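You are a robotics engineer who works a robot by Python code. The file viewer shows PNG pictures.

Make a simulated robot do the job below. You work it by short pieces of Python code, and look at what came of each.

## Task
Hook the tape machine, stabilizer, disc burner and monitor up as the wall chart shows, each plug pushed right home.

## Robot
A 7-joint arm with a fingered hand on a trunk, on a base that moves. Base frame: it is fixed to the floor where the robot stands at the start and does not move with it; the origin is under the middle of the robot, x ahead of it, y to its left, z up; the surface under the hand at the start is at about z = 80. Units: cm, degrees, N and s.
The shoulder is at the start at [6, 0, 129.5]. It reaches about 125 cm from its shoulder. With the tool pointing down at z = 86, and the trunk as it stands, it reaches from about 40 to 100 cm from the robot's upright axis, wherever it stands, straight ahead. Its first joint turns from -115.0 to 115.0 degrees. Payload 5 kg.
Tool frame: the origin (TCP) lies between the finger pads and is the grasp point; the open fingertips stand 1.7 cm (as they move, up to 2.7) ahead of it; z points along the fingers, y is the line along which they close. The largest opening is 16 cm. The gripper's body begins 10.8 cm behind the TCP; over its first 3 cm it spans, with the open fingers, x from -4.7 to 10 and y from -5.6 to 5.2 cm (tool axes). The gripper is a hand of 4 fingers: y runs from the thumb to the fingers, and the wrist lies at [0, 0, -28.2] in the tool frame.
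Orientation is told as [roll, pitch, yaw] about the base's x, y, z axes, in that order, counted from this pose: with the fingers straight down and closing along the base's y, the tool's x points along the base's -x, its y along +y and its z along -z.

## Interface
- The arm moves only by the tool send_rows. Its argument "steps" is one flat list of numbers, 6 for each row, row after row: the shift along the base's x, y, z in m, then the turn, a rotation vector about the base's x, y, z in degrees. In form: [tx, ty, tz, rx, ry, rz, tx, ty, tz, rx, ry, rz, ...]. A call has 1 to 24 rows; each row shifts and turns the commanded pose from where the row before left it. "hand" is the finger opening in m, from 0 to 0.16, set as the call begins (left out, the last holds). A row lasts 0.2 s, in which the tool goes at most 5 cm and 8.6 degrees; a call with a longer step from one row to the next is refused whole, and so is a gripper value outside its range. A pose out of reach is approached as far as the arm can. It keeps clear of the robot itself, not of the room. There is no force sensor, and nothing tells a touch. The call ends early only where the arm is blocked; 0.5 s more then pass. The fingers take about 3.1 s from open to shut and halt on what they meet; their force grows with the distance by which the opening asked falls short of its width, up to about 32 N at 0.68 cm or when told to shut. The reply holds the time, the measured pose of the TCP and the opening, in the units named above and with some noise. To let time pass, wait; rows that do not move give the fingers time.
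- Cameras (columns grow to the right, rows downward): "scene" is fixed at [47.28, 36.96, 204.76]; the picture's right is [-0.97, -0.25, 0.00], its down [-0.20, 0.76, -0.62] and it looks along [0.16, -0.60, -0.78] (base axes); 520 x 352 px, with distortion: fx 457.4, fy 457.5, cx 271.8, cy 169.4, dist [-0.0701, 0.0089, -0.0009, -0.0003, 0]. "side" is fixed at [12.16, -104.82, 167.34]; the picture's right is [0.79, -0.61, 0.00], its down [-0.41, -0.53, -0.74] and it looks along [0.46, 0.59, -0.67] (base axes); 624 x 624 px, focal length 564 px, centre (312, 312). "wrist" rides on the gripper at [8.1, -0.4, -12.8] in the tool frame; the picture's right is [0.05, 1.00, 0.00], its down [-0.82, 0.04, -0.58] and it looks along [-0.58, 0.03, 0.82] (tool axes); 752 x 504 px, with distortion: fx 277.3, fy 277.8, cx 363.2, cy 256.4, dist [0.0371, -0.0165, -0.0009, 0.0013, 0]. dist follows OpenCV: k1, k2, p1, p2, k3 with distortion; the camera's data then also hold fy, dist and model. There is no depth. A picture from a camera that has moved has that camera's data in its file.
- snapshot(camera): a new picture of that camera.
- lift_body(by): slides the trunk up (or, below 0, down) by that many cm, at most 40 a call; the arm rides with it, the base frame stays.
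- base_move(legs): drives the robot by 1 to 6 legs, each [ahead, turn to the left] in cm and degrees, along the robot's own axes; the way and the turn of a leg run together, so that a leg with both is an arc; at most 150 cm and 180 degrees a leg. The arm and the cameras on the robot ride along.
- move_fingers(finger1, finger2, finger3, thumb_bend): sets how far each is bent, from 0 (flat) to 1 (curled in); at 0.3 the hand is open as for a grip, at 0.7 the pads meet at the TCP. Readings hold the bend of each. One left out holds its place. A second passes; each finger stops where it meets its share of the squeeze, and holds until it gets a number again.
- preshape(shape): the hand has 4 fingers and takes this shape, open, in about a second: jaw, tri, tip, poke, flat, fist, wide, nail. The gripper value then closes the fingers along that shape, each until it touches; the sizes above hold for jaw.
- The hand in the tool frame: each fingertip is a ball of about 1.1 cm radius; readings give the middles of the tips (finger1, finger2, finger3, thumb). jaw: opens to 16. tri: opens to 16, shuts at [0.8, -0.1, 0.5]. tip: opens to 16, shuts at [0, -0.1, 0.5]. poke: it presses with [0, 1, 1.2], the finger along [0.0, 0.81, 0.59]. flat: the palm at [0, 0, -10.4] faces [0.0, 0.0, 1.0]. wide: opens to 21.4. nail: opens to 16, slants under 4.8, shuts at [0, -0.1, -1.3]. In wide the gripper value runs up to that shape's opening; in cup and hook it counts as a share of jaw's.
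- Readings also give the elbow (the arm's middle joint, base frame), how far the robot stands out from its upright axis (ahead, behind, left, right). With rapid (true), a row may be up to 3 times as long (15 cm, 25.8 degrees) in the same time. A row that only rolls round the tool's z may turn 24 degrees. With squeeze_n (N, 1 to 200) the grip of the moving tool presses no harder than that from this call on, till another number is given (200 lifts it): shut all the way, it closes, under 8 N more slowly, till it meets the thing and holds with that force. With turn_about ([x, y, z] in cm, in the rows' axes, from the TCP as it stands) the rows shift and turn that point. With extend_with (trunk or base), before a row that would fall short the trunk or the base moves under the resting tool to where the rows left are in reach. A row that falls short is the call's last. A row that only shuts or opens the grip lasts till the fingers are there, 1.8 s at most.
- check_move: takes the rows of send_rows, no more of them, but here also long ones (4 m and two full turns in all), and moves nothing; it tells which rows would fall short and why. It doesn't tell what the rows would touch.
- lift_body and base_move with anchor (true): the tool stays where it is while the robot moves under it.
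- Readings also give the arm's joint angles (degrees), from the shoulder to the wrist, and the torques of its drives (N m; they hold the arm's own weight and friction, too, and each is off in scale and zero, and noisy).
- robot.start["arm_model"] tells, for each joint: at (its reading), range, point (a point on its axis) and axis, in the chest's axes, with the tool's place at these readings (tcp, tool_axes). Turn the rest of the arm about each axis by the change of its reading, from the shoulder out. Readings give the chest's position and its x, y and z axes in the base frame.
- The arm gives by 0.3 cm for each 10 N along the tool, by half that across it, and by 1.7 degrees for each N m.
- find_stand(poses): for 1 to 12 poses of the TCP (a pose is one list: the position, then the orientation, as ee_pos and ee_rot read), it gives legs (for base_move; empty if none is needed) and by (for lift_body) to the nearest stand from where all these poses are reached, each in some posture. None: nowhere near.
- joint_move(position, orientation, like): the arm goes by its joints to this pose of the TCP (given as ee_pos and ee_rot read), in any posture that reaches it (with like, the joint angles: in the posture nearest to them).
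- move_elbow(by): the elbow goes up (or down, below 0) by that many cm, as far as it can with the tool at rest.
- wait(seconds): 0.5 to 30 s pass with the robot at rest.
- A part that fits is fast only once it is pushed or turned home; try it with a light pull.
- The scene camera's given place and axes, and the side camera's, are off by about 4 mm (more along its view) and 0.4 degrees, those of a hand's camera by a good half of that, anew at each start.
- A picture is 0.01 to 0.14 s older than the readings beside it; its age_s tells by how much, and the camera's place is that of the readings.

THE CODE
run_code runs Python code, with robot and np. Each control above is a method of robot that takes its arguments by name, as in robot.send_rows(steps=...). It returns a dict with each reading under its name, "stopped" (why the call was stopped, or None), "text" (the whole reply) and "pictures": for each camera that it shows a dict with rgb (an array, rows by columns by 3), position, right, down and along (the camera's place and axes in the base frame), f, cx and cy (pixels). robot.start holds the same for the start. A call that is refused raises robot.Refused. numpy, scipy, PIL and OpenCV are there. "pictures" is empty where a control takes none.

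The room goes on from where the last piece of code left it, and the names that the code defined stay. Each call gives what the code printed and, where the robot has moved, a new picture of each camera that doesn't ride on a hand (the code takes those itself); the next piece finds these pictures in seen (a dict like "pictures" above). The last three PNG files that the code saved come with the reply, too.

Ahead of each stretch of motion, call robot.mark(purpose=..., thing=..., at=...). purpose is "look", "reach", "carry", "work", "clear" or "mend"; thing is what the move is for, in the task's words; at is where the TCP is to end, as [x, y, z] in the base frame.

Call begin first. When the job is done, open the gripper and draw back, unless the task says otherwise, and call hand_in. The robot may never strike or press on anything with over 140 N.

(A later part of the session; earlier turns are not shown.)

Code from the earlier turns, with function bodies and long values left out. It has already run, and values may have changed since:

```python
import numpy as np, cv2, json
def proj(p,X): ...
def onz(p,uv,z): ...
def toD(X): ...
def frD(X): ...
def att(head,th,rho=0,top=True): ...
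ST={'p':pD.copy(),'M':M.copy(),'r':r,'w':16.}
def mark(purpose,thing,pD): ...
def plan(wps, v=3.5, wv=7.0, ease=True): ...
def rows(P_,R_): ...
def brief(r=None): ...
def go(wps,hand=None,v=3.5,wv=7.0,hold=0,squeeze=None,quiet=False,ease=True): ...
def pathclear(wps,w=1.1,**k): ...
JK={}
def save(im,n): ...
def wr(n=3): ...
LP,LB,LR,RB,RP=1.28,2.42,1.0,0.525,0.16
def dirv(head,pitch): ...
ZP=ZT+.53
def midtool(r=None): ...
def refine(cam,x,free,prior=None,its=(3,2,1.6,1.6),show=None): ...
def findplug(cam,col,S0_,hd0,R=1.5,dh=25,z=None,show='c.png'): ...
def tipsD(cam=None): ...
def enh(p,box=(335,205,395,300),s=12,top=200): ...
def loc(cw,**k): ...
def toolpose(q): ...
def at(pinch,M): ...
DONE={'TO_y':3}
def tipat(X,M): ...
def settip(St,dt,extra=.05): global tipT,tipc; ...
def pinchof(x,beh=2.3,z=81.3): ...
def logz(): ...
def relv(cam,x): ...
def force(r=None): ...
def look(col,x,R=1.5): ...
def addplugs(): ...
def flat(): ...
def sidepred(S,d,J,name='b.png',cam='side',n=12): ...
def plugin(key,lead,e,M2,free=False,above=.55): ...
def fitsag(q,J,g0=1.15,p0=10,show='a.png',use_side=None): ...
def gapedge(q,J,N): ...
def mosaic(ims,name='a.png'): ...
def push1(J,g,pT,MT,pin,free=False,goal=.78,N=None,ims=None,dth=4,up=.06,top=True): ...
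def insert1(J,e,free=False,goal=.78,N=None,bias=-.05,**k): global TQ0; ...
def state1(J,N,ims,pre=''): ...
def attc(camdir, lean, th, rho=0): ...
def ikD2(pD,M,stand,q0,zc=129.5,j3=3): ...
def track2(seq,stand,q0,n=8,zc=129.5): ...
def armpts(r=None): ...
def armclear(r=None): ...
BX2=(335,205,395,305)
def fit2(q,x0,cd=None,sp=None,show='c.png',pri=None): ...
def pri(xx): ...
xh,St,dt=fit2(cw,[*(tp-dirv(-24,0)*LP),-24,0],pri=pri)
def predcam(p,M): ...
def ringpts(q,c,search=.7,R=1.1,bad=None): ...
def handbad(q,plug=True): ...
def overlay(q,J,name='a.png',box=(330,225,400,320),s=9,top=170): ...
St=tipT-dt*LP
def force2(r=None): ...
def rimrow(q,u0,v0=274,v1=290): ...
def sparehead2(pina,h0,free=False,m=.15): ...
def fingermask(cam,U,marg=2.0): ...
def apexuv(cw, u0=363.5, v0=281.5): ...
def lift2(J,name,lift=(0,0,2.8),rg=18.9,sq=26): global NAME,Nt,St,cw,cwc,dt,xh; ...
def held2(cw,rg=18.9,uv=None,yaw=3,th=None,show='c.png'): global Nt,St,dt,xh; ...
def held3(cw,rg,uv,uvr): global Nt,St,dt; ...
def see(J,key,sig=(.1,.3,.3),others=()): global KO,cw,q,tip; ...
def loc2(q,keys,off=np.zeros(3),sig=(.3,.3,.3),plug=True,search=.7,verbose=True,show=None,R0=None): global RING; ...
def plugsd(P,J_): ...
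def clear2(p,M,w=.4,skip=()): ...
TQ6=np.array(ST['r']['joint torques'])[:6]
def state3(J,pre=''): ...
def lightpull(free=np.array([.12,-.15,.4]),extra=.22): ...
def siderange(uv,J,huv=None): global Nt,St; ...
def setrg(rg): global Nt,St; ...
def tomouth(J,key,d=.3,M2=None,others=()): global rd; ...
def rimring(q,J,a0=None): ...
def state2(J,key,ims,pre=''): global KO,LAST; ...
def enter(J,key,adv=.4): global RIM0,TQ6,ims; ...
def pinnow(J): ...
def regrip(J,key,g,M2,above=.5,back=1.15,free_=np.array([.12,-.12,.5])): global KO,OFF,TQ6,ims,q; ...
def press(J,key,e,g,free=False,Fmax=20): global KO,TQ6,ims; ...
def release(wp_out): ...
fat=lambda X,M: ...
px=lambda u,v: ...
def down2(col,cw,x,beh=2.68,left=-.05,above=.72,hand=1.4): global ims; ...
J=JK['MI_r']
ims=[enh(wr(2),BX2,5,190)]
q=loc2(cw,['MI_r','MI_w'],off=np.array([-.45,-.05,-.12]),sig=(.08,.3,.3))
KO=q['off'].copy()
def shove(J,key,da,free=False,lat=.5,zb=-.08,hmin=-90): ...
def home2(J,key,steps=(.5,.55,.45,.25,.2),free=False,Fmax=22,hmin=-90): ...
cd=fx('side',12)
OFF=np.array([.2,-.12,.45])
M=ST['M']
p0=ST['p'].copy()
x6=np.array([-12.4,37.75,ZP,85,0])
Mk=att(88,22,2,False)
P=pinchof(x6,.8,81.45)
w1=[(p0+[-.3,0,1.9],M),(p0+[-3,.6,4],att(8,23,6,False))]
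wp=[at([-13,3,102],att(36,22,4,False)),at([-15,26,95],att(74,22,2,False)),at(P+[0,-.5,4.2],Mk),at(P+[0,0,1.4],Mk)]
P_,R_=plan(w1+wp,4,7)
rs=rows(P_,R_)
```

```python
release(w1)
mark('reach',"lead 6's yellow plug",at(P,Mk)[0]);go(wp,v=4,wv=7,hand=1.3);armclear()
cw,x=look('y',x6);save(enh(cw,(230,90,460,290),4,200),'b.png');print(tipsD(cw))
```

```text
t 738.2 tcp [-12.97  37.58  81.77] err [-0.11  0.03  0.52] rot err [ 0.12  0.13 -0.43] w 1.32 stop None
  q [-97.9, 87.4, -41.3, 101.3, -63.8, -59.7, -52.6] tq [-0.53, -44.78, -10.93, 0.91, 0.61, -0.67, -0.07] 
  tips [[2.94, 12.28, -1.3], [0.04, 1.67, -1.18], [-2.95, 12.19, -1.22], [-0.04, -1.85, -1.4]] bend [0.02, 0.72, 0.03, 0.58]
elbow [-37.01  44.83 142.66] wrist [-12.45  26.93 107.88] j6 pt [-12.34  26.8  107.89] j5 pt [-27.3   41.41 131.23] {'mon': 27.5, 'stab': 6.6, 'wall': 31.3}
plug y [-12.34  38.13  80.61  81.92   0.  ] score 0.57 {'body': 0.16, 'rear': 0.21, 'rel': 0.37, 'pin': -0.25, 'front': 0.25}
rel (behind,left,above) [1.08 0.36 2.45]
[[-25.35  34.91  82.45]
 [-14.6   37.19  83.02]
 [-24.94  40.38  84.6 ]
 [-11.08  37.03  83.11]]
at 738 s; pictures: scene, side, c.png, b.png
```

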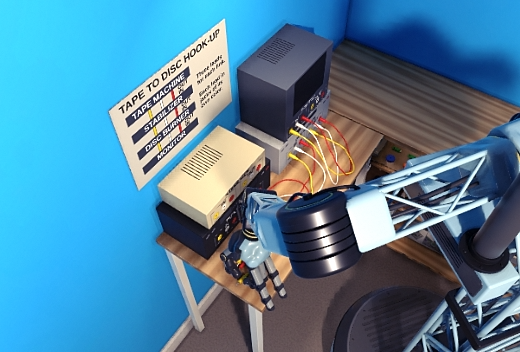

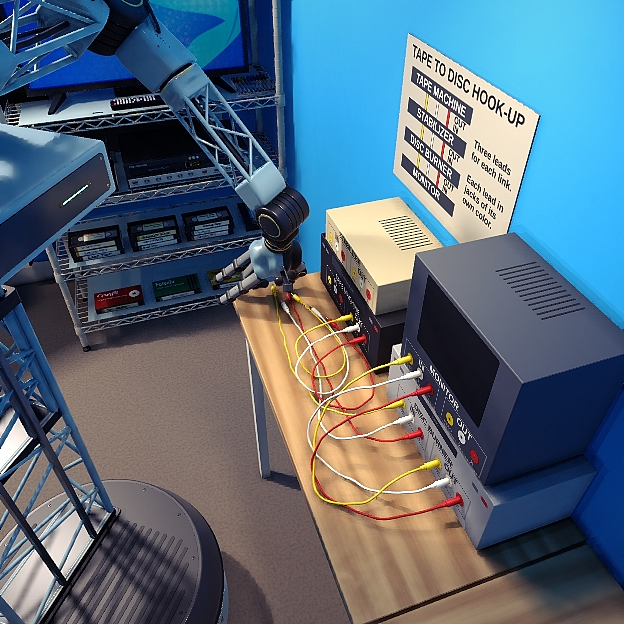

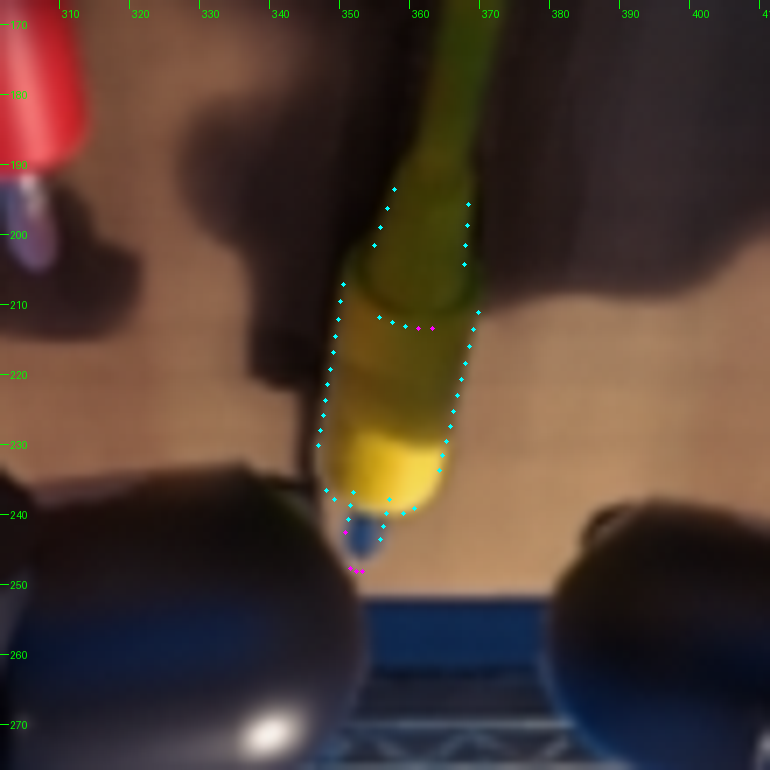

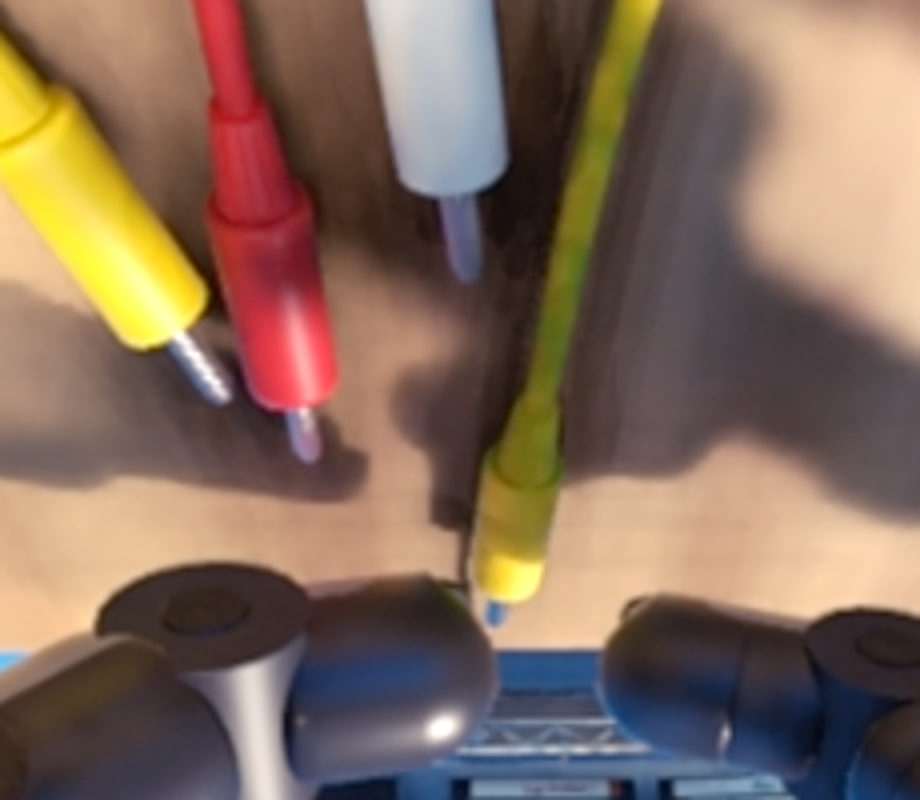

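```python
x4=findplug(cw,'r',[-9.85,34.1],90,R=1.,show=None);x3=findplug(cw,'y',[-8.55,33.1],108,R=1.,show=None)
def down2(col,cw,x,beh=2.9,left=-.03,above=.68,hand=1.3,M2=None,fr=.25):
    global ims
    b_,l_,a_=relv(cw,x);d=dirv(x[3],0);n=np.array([-d[1],d[0],0]);D=d*(b_-beh)+n*(left-l_);dz=above-a_
    M2=ST['M'] if M2 is None else M2;m=midtool();p=ST['p']+ST['M']@m-M2@m
    go([(p+D+[0,0,dz*fr],M2),(p+D+[0,0,dz],M2)],v=.6,wv=3,hand=hand,quiet=True);logz()
    cw=wr(3);x,_,inf=refine(cw,x,[0,1,3],its=(3,2,1.6),show='c.png');ims=[enh(cw,BX2,5,190)];save(enh(cw,(260,150,460,310),4,190),'d.png')
    r=np.round(relv(cw,x),2);uv=proj(cw,frD(x[:3]-dirv(x[3],0)*LB+[0,0,RB]))[0];print(x,inf,'rel',r,'rim px',uv)
    return cw,x,(abs(r[0]-beh)<.22 and abs(r[1])<.3 and r[2]<.97 and 256<uv[1]<261.5)
cw,x,ok=down2('y',cw,x,M2=att(85,22,0,False))
```

```text
plug r [-9.9  34.14 80.61 88.46  0.  ] score 0.85 {'body': 0.14, 'rear': -0.01, 'apex': -0.26, 'rel': -0.2, 'pin': -0.0, 'front': 1.05}
plug y [ -8.65  33.2   80.61 107.97   0.  ] score 0.84 {'body': -0.16, 'rear': 0.05, 'apex': -1.11, 'rel': -0.37, 'pin': -1.02, 'front': 0.25}
err [0.09 0.12 0.8 ] rot [ 0.07 -0.38  0.06] tq [-38.87   2.44   0.     0.48] z f/t 81.34 81.66 tips [ 0.04  1.67 -1.18] [ 0.05 -1.71 -1.51] w 1.32
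[-12.23  37.79  80.61  81.88   0.  ] {'body': 0.21, 'rear': -0.11, 'apex': -0.85, 'rel': 0.21, 'pin': -0.13, 'front': 0.6} rel [ 2.53 -0.02  0.87] rim px [366.24 254.85]
at 741 s; pictures: scene, side, c.png, d.png
```

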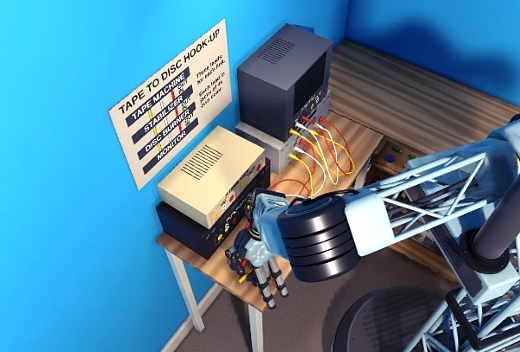

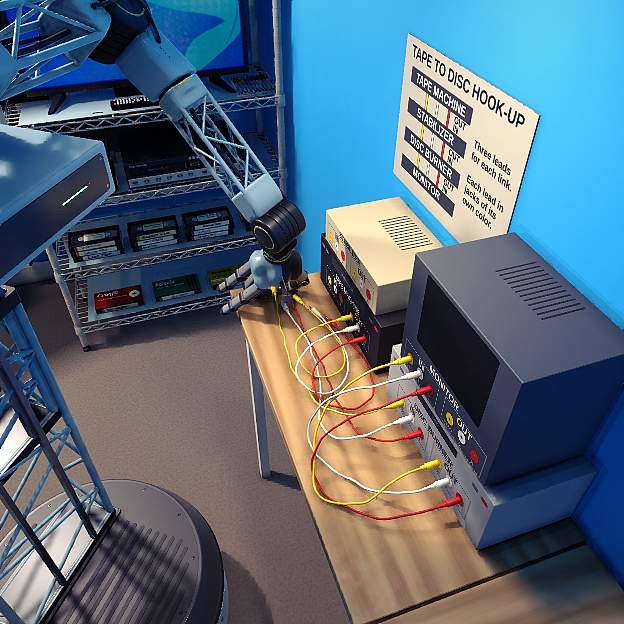

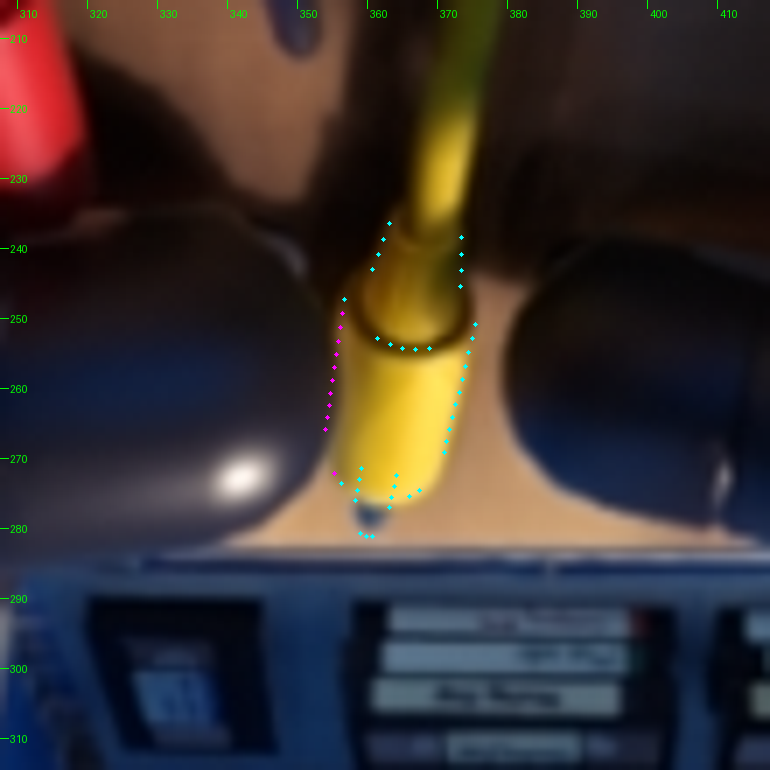

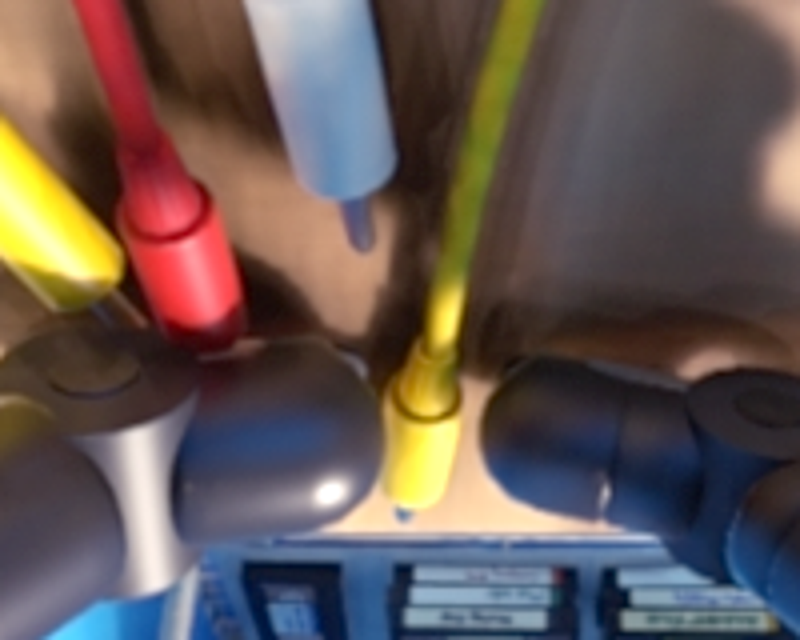

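```python
d=dirv(82,0);M=ST['M'];p0=ST['p'].copy()
go([(p0-d*.2+[0,0,.25],M),(p0-d*.52+[-.05,0,.17],M)],v=.25,quiet=True);logz()
cw=wr(3);x,_,inf=refine(cw,x,[0,1,3],its=(3,2,1.6),show='c.png');ims=[enh(cw,BX2,5,190)]
print(x,np.round(relv(cw,x),2),proj(cw,frD(x[:3]-dirv(x[3],0)*LB+[0,0,RB]))[0])
```

```text
err [ 0.18 -0.08  0.56] rot [ 0.2  -0.02 -0.09] tq [-41.37   1.98   0.1   -0.49] z f/t 81.28 81.36 tips [ 0.04  1.67 -1.18] [ 0.01 -2.02 -1.26] w 1.37
[-12.29  37.84  80.61  82.05   0.  ] [ 3.18 -0.19  0.8 ] [365.31 261.46]
at 743 s; pictures: scene, side, c.png
```

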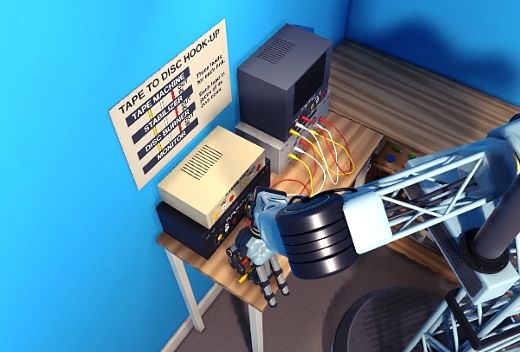

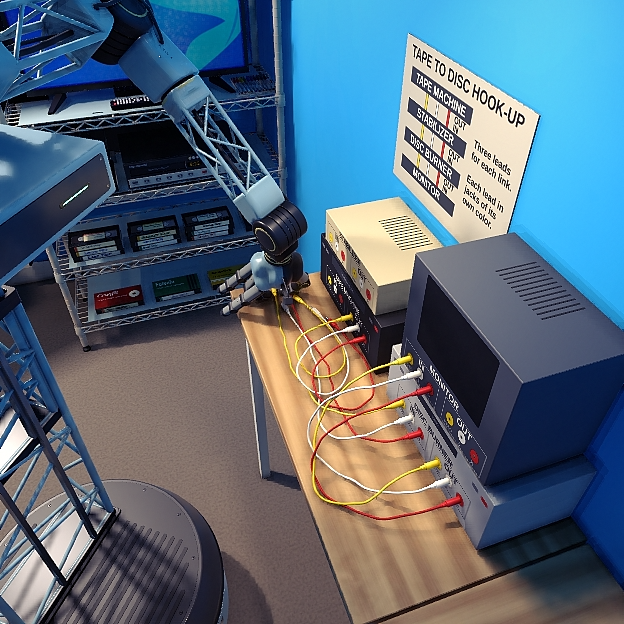

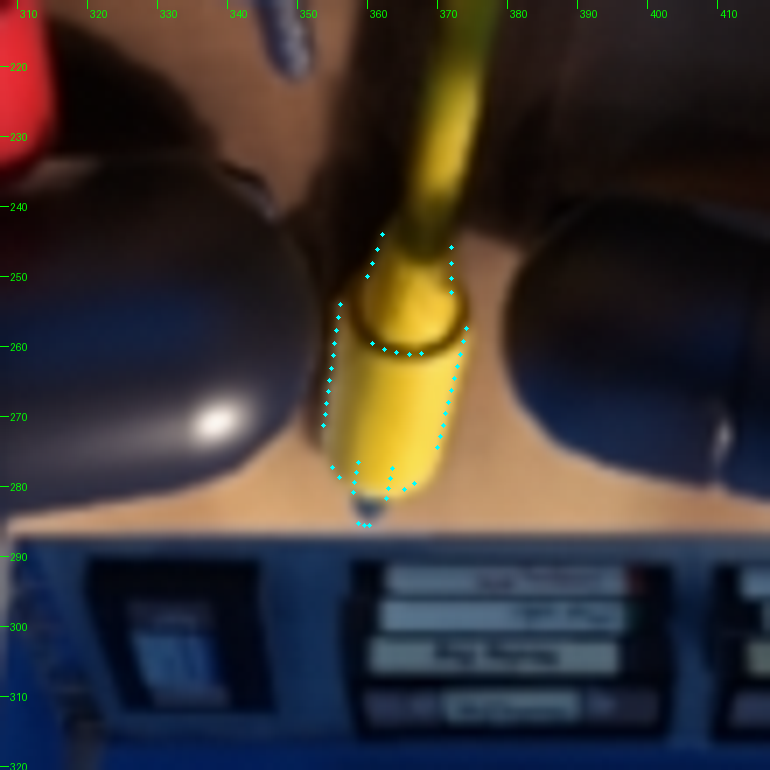

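```python
J=JK['SO_y'];lift2(J,"lead 6's yellow plug into the stabilizer's OUT",lift=(-1.5,-.4,3.2),rg=19.05)
```

```text
err [ 0.2  -0.04  0.47] rot [ 0.11  0.08 -0.15] tq [-43.35   1.02   0.59  -0.53] z f/t 81.11 81.37 tips [ 0.06  1.15 -1.1 ] [ 0.03 -1.45 -1.38] w 0.2
bend [0.03, 0.74, 0.02, 0.6]
err [0.09 0.06 0.33] rot [ 0.1  -0.01 -0.29] tq [-43.31   0.65   0.44  -0.69] z f/t 84.17 84.4 tips [ 0.06  1.15 -1.1 ] [-0.03 -1.48 -1.32] w 12.71
pin centre [364.5 279.5] contrast 94
held [-14.02  37.4   83.48  87.65  -0.01] sd [0.01 0.03 0.03 0.43 1.02] {'rear': 1.69, 'apex': -0.22, 'rel': 0.2, 'pin': 0.53, 'front': 0.1} 
 St [-2.46  0.1   0.94] dt [-0.92  0.05  0.38] behind 3.12 above 1.06 theq 22.2 yaw 2.9
tip range 19.05 [[365.32 280.58]]
at 749 s; pictures: scene, side, d.png, c.png
```

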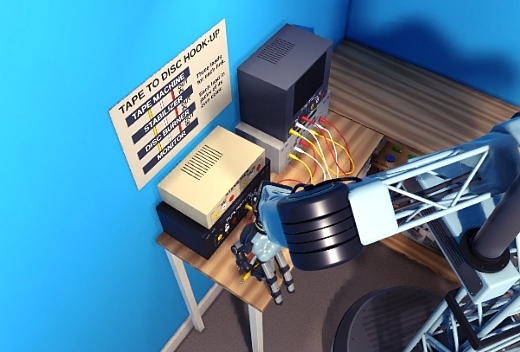

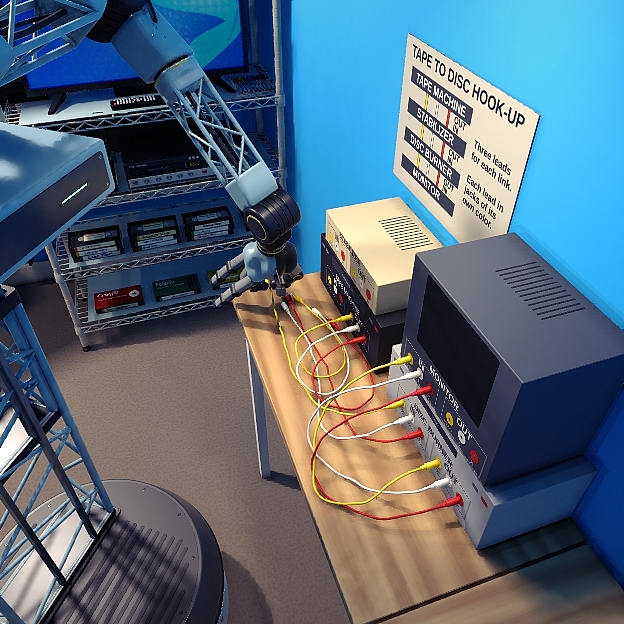

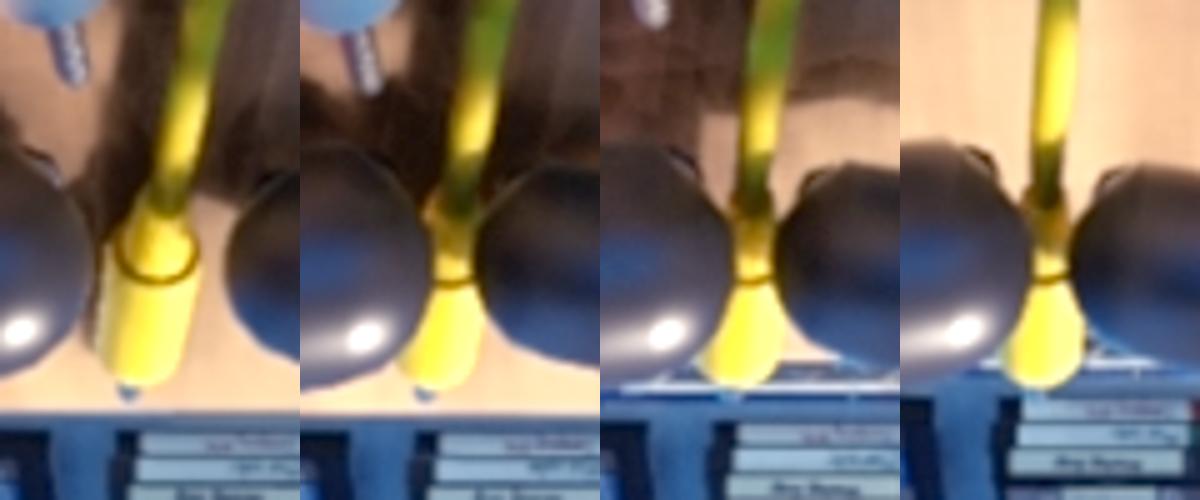

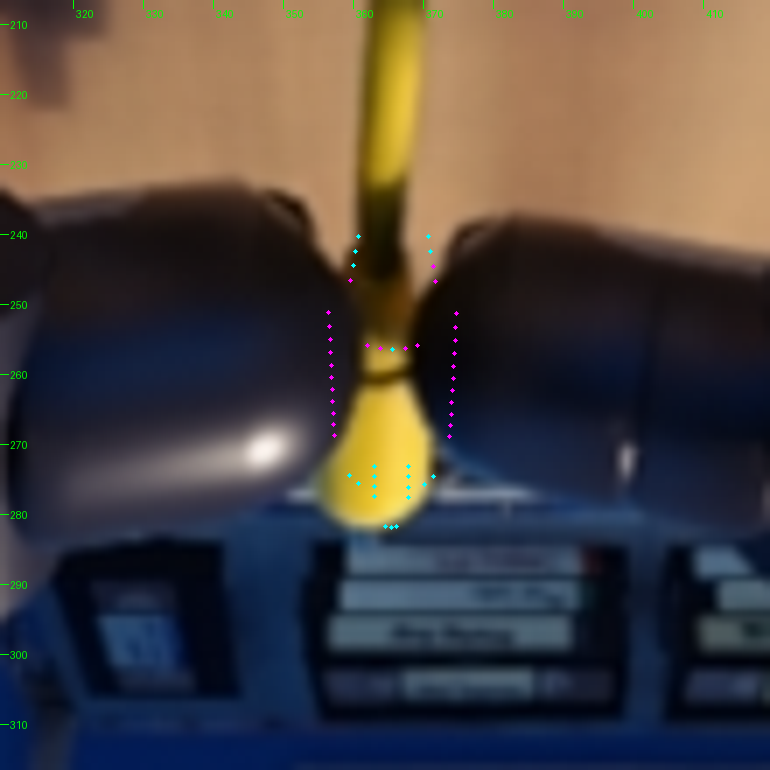

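```python
held3(cw,19.05,(361.8,283.0),(363.8,241.0))
OFF=np.array([-.25,-.15,.3]);Mi=att(2,22,5,False)
wp=[at([-22,31,86],att(82,22,1,False)),at([-25.5,24,91.5],att(62,22,2,False)),at([-21,18.5,97],att(30,22,4,False)),at([-13,17,98.3],att(7,22,5,False)),tipat(J+[-3.2,0,.25],Mi)]
print(pathclear([(p+OFF,M) for p,M in wp],w=.35))
P_,R_=plan(wp,3,6);rs=rows(P_,R_);print(len(rs),robot.check_move(steps=[float(v) for r_ in rs[:24] for v in r_])['text'][:60])
go(wp,v=3,wv=6);armclear()
KO=np.array([-.3,0,-.15]);see(J,'SO_y',sig=(.3,.3,.3),others=('SO_w','SI_r','TO_y','TO_w','TO_r','TI_r','TI_w','TI_y'));save(enh(q,(100,100,700,420),2,220),'c.png')
```

```text
tip range 19.05 [[361.75 284.14]]
behind 3.21 above 0.97 side 0.01 theq 20.5 yaw 1.2
(17, [('thumb/table', 2.8), ('f2/table', 2.8), ('f3/stab', 4.4), ('f1/table', 5.7), ('thumb/stab', 6.6), ('f2/stab', 6.7)])
19 every row is in reach
fingertips at the last pose, as now be
t 752.7 tcp [-7.41 17.06 96.81] err [-0.03 -0.2   0.44] rot err [-0.08  0.11 -0.01] w 12.66 stop None
  q [-79.5, 61.1, -30.0, 124.5, -39.6, -31.6, -20.9] tq [-0.77, -40.55, -6.69, -1.3, 0.69, -0.68, -0.08] 
  tips [[3.02, 12.37, -1.42], [0.06, 1.15, -1.1], [-2.94, 12.56, -1.6], [-0.03, -1.48, -1.32]] bend [0.04, 0.74, 0.01, 0.6]
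elbow [-29.02  30.94 164.35] wrist [-17.83  14.45 122.88] j6 pt [-17.71  14.43 122.96] j5 pt [-22.68  27.25 151.11] {'mon': 19.0, 'stab': 15.5, 'wall': 34.6}
rings [('SO_y', 66, 1.094, 103), ('SO_w', 47, 1.001, 105), ('SI_r', 28, 1.154, 116), ('TO_y', 19, 1.38, 112), ('TO_w', 56, 1.079, 243), ('TO_r', 59, 1.07, 115), ('TI_r', 72, 1.085, 155), ('TI_w', 72, 1.084, 335), ('TI_y', 72, 1.081, 255)] off [-0.3  -0.19 -0.17] rms 3.30
to hole [ 3.2   0.24 -0.34]
side px per cm z [ 0.25 -3.9 ]
at 753 s; pictures: scene, side, a.png, b.png, c.png
```

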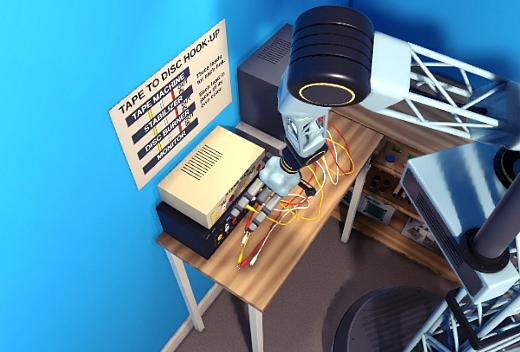

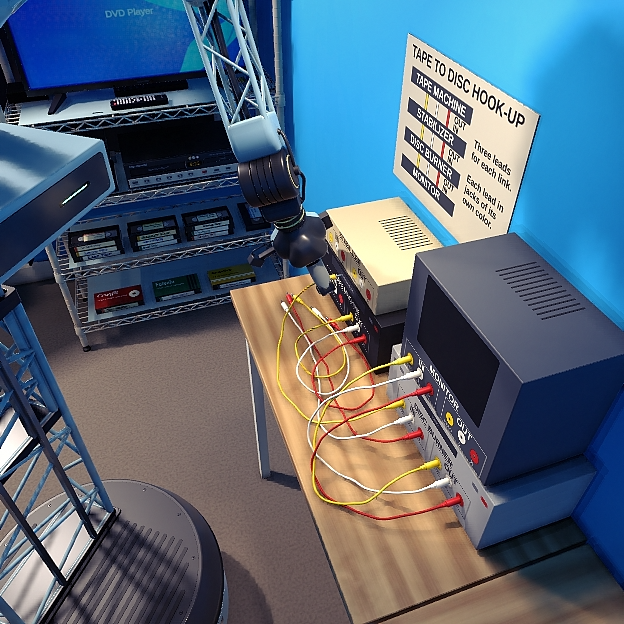

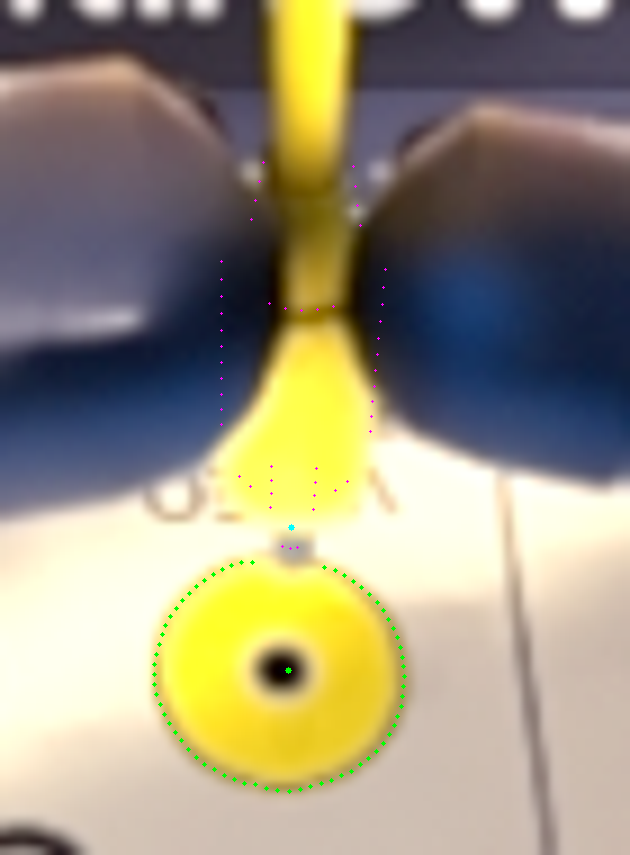

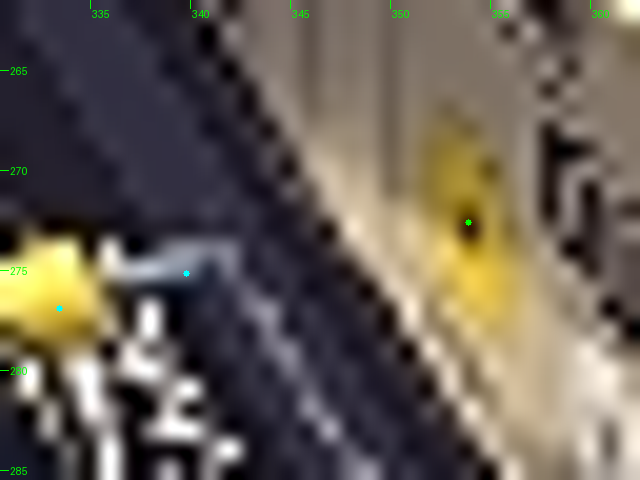

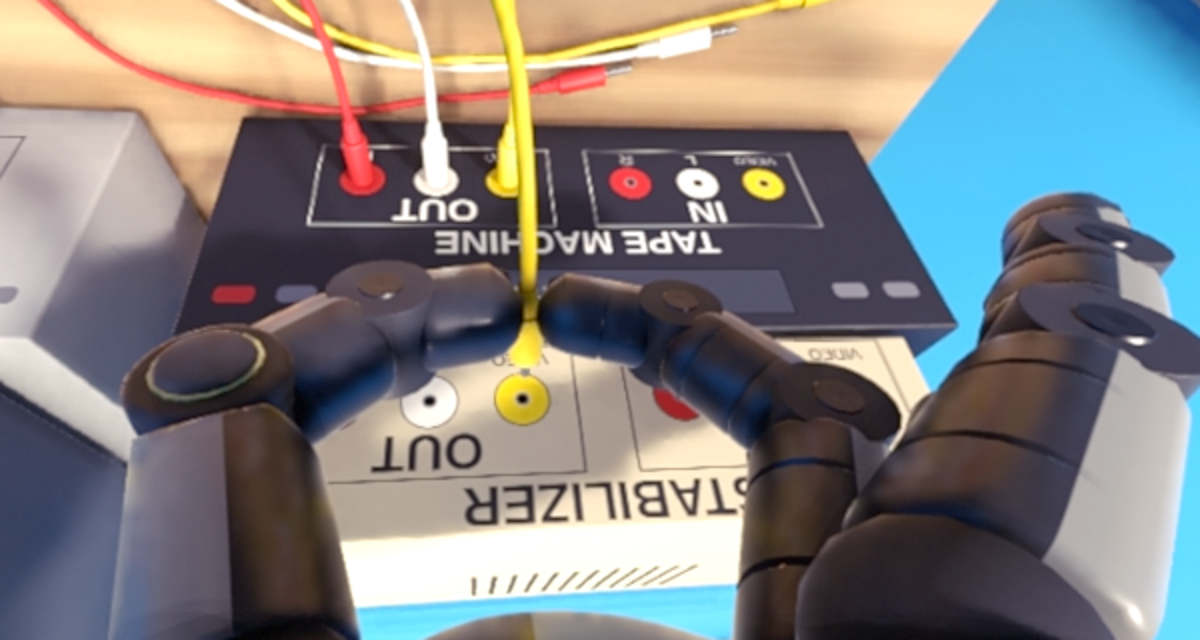

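```python
q6=loc(cw);print(toD(q6['position'])-toD(cw['position']))
q=loc2(cw,['SO_y','TI_r','TI_w','TI_y','TO_w','TO_r'],off=np.array([-.3,-.1,-.15]));a_=q['off'][0]
KO=q['off'].copy();q=loc2(cw,['SO_y'],off=KO,sig=(.03,.3,.3));KO=q['off'].copy()
held3(cw,19.05,(362.2,284.4),(364.0,241.3));tip=overlay(q,J,top=230);pT,MT=toolpose(q);sidepred(pT+MT@St,MT@dt,J,n=20)
```

```text
locate ['TO_w', 'TO_r', 'SO_y'] shift [-0.21 -0.08 -0.14] rot [-0.15  0.14 -0.04] rms px 0.06
[-0.21 -0.08 -0.14]
rings [('SO_y', 66, 1.09, 102), ('TI_r', 72, 1.084, 155), ('TI_w', 72, 1.084, 336), ('TI_y', 72, 1.08, 257), ('TO_w', 56, 1.079, 243), ('TO_r', 59, 1.074, 115)] off [-0.28 -0.15 -0.18] rms 0.40
rings [('SO_y', 66, 1.096, 105)] off [-0.28 -0.12 -0.17] rms 0.21
tip range 19.05 [[362.15 285.57]]
behind 3.23 above 0.98 side 0.02 theq 19.3 yaw 1.4
to hole [ 3.14  0.15 -0.43]
side px per cm z [ 0.25 -3.9 ]
at 753 s; pictures: a.png, b.png
```

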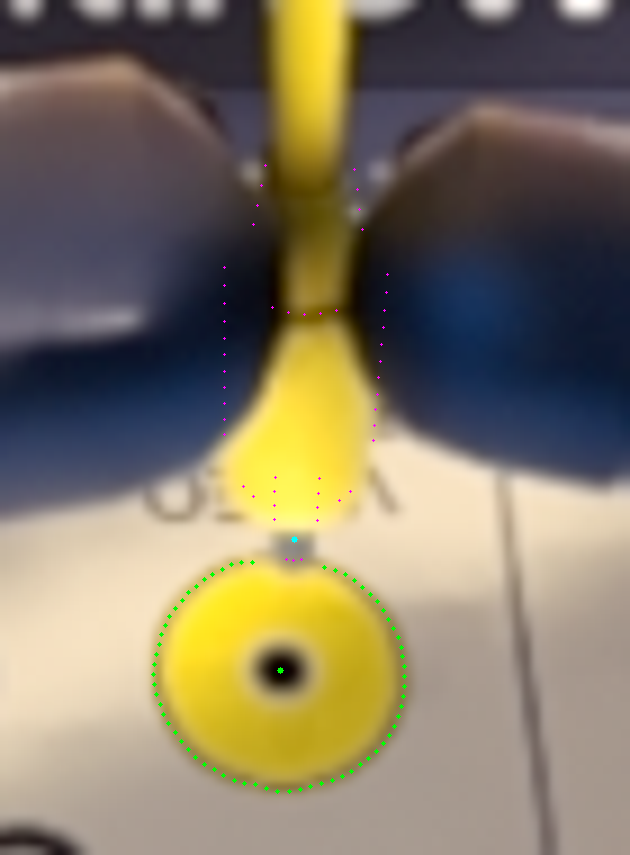

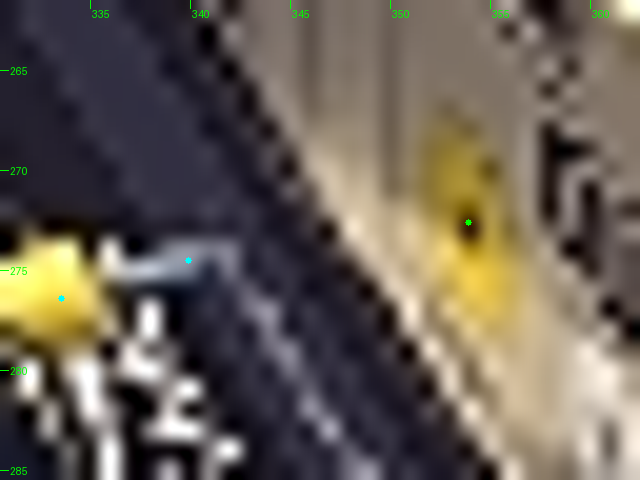

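```python
M2=att(2,20.5,5,False);print(clear2(tipat(J+[.5,0,0],M2)[0]+OFF,M2,.4));tomouth(J,'SO_y',M2=M2,d=.35);armclear()
```

```text
[('f3/stab', 0.75), ('thumb/stab', 2.88), ('f2/stab', 2.99), ('thumb/tape', 4.36)]
rings [('SO_y', 42, 1.098, 61)] off [-0.28 -0.02 -0.22] rms 0.23
to hole [ 0.13 -0.04 -0.15]
side px per cm z [ 0.25 -3.9 ]
elbow [-27.64  29.17 164.68] wrist [-14.3   14.59 122.94] j6 pt [-14.29  14.72 123.07] j5 pt [-20.65  25.81 151.67] {'mon': 17.4, 'stab': 13.3, 'wall': 31.3}
at 754 s; pictures: scene, side, a.png, b.png
```

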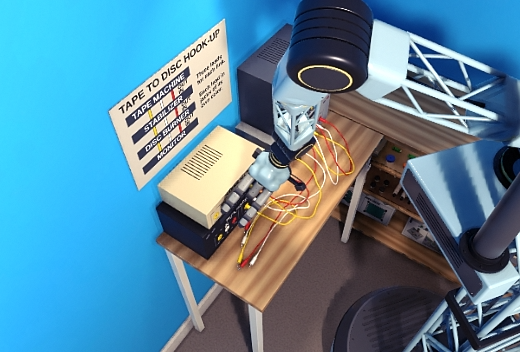

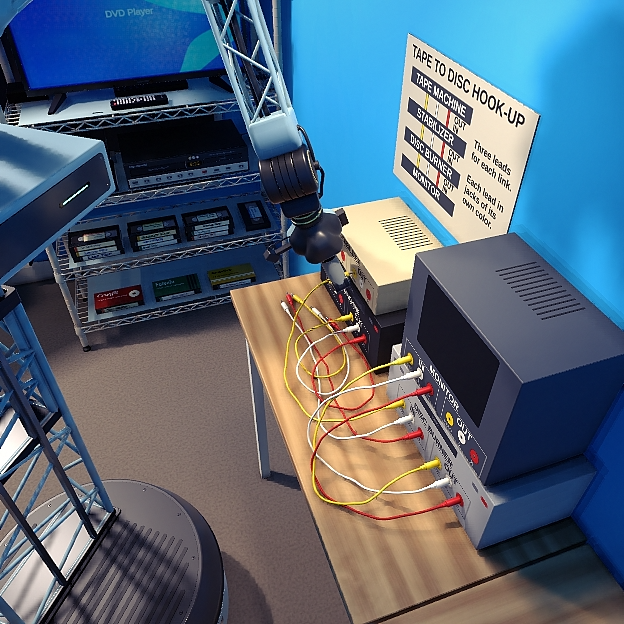

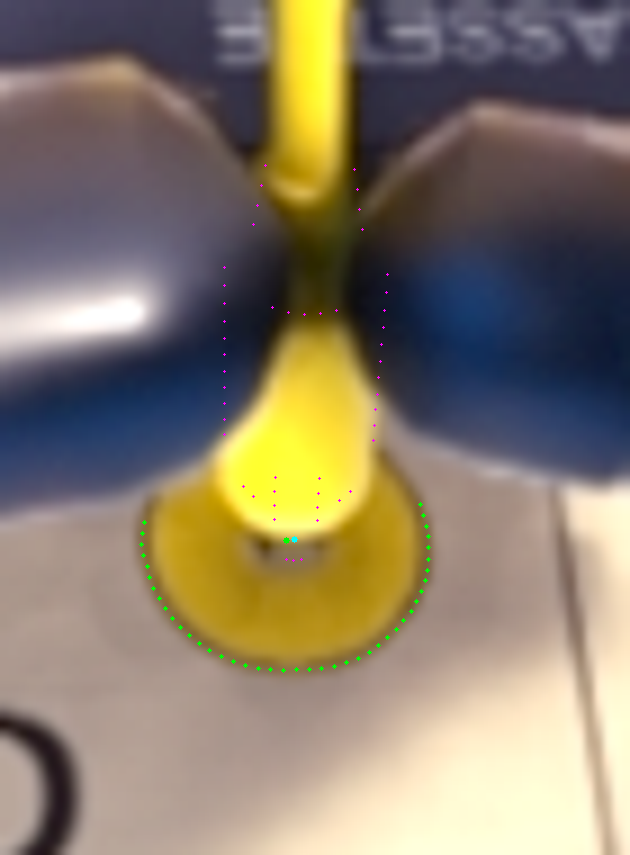

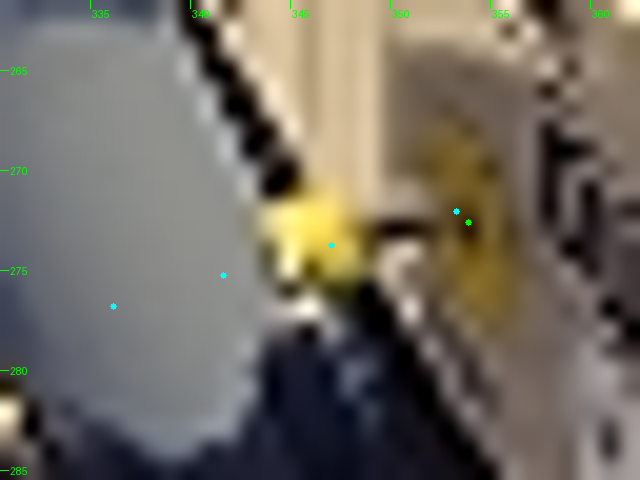

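```python
held3(cw,19.02,(362.2,285.0),(363.8,241.3))
r_=enter(J,'SO_y',adv=.45)
if r_[5]<1.15 and r_[7]<2.2: ok=home2(J,'SO_y',steps=(.5,.5,.4,.25,.2),Fmax=19);print(ok);armclear()
```

```text
tip range 19.02 [[362.16 286.19]]
behind 3.22 above 0.98 side 0.01 theq 18.8 yaw 1.5
e [ 0.3  -0.03 -0.2 ] rim 283.89231690021705
in F [-0.  -0.2  2.9] t7 -0.01 pinch [-4.12 -0.31  0.86] nail [-0.22 -0.11] sep 2.63 slip 3.9px gap vis 1.45 kin 0.89 (83 26) [37]
at 756 s; pictures: scene, side, a.png
```

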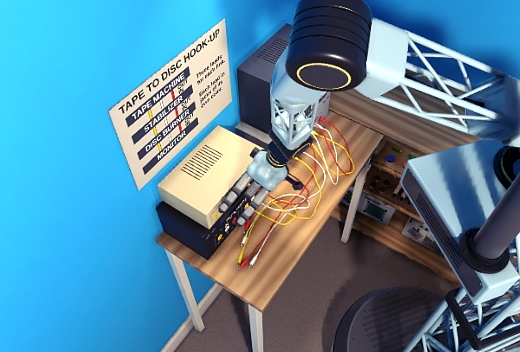

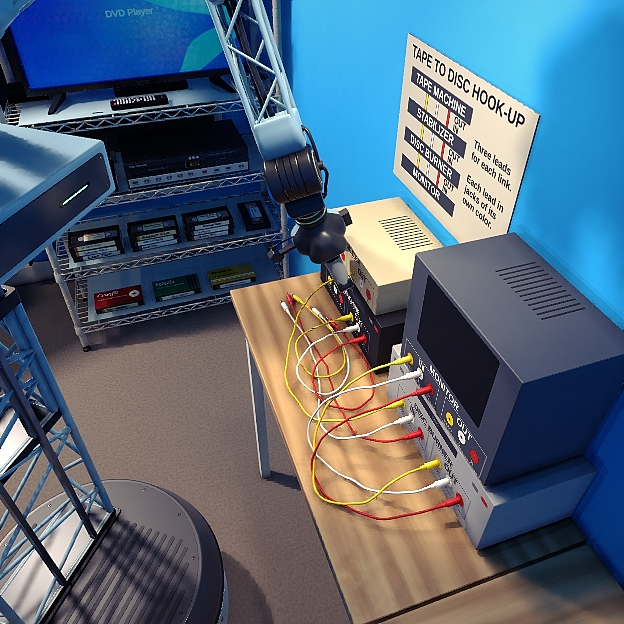

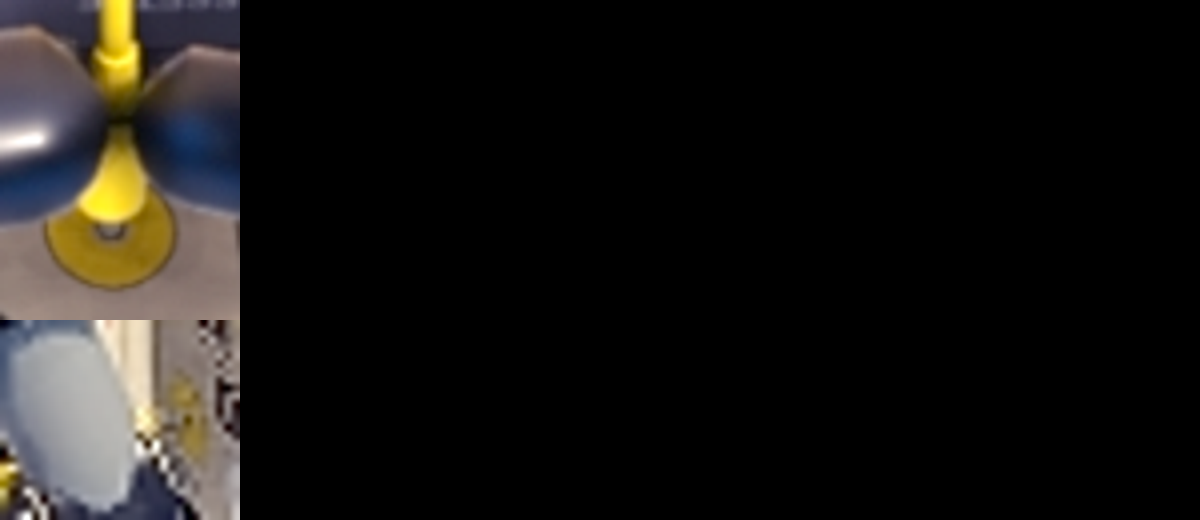

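```python
cw=wr(8);q=loc2(cw,['SO_y'],off=KO,sig=(.01,.15,.15),search=.3);tip=overlay(q,J,top=170,box=(335,230,395,305),s=12);pT,MT=toolpose(q);sidepred(pT+MT@St,MT@dt,J,n=20);brief();print(TQ6)
```

```text
rings [('SO_y', 37, 1.105, 53)] off [-0.28 -0.12 -0.14] rms 0.25
to hole [-0.51 -0.03 -0.07]
side px per cm z [ 0.25 -3.9 ]
t 755.6 tcp [-3.68 17.18 96.56] err [ 0.08 -0.16  0.48] rot err [-0.03 -0.18 -0.24] w 12.66 stop None
  q [-75.1, 60.6, -27.3, 118.9, -46.9, -26.6, -16.2] tq [-0.45, -44.28, -7.42, -4.19, 0.97, -0.78, -0.01] 
  tips [[3.02, 12.37, -1.42], [0.06, 1.15, -1.1], [-2.94, 12.56, -1.6], [-0.03, -1.48, -1.32]] bend [0.04, 0.74, 0.01, 0.6]
[  0.04 -42.88  -6.71  -4.45   0.54  -0.67]
at 756 s; pictures: a.png, b.png
```

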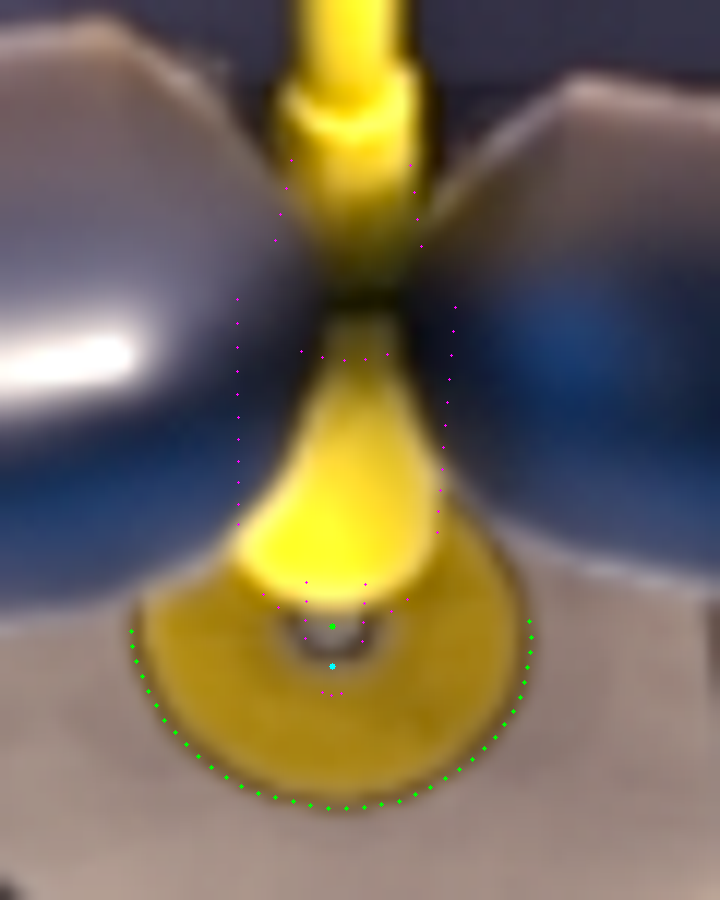

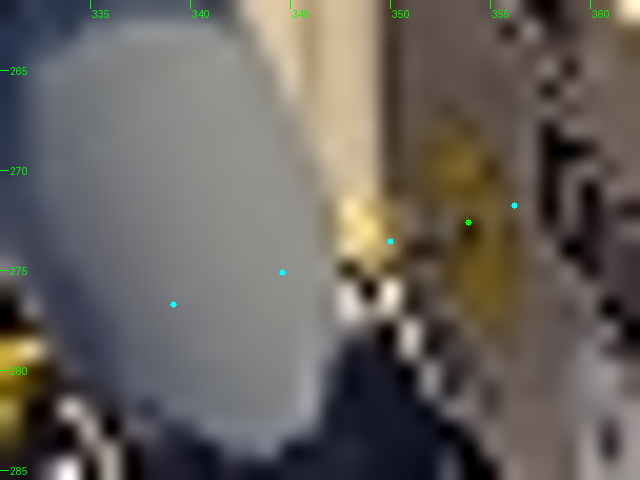

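```python
St=St-dt*.42;settip(St,dt,0);Nt=St-dt*((St-midtool())@dt)
M=att(4,23.5,5,False);go([(ST['p']+ST['M']@Nt+[0,.15,.08]-M@Nt,M)],v=.2,wv=2,quiet=True)
ims=[];RIM0=280.0;r_=state2(J,'SO_y',ims,'lean')
ST['r']=robot.send_rows(steps=[0.]*6,hand=0.,squeeze_n=30);print(ST['r']['bend'],ST['r']['fingertips'],ST['r']['joint torques']);flat()
r_=state2(J,'SO_y',ims,'squeezed');print(ST['r']['fingertips']);mosaic(ims)
```

```text
tip range 18.66 [[362.27 283.03]]
lean F [-0.9  1.1  2.2] t7 -0.15 pinch [-4.04 -0.13  1.14] nail [-0.02  0.17] sep 2.63 slip 3.2px gap vis 1.18 kin 1.19 (87 28) []
[0.08, 0.74, 0.07, 0.85] [[2.99, 11.73, -0.88], [0.06, 1.15, -1.1], [-3.05, 11.94, -1.02], [-0.03, -1.48, -1.32]] [-2.13, -42.82, -5.99, -2.98, 0.6, -1.15, -0.08]
bend [0.01, 0.74, 0.01, 0.6]
squeezed F [-1.8  1.9  2. ] t7 -0.11 pinch [-4.02 -0.14  1.05] nail [-0.01  0.13] sep 2.56 slip 3.4px gap vis 1.19 kin 1.22 (85 28) []
[[2.97, 12.43, -1.45], [0.01, 1.08, -0.99], [-2.99, 12.61, -1.64], [-0.03, -1.48, -1.32]]
at 758 s; pictures: scene, side, a.png
```

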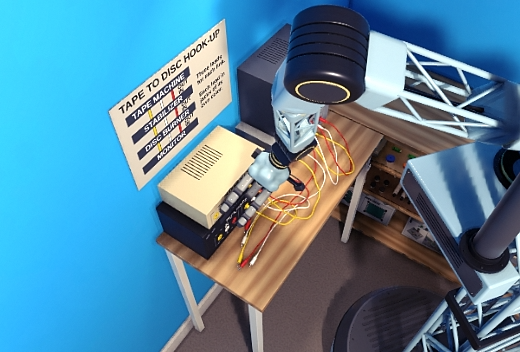

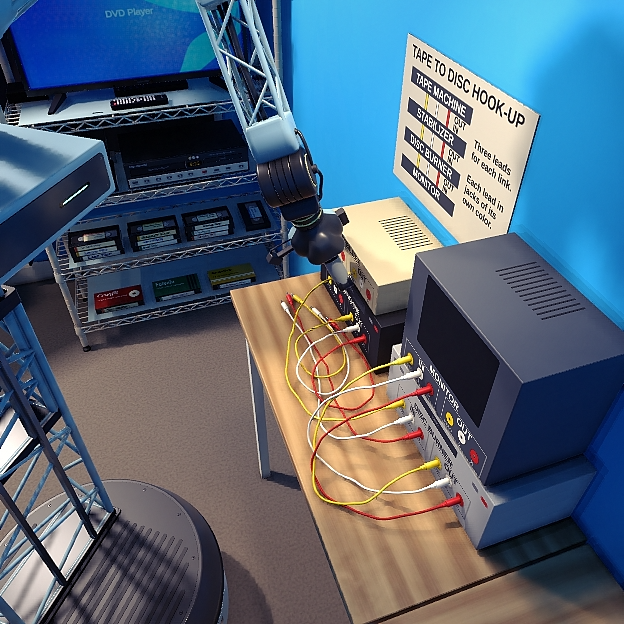

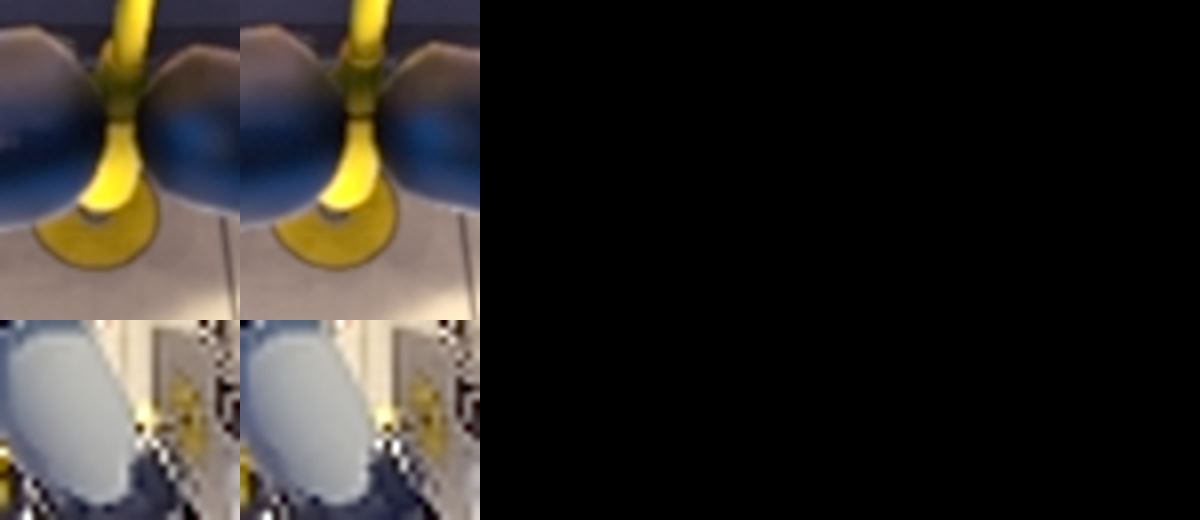

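```python
RIM0=276.6;TQ6=np.array(ST['r']['joint torques'])[:6]
r_=shove(J,'SO_y',.35,zb=.05)
```

```text
push 0.35 h4.0 F [ 5.3 -0.5 -0.9] t7 -0.11 pinch [-3.86 -0.26  0.83] nail [-0.07 -0.16] sep 2.46 slip -0.7px gap vis 1.27 kin 1.00 (95 28) [31]
at 759 s; pictures: scene, side, a.png
```

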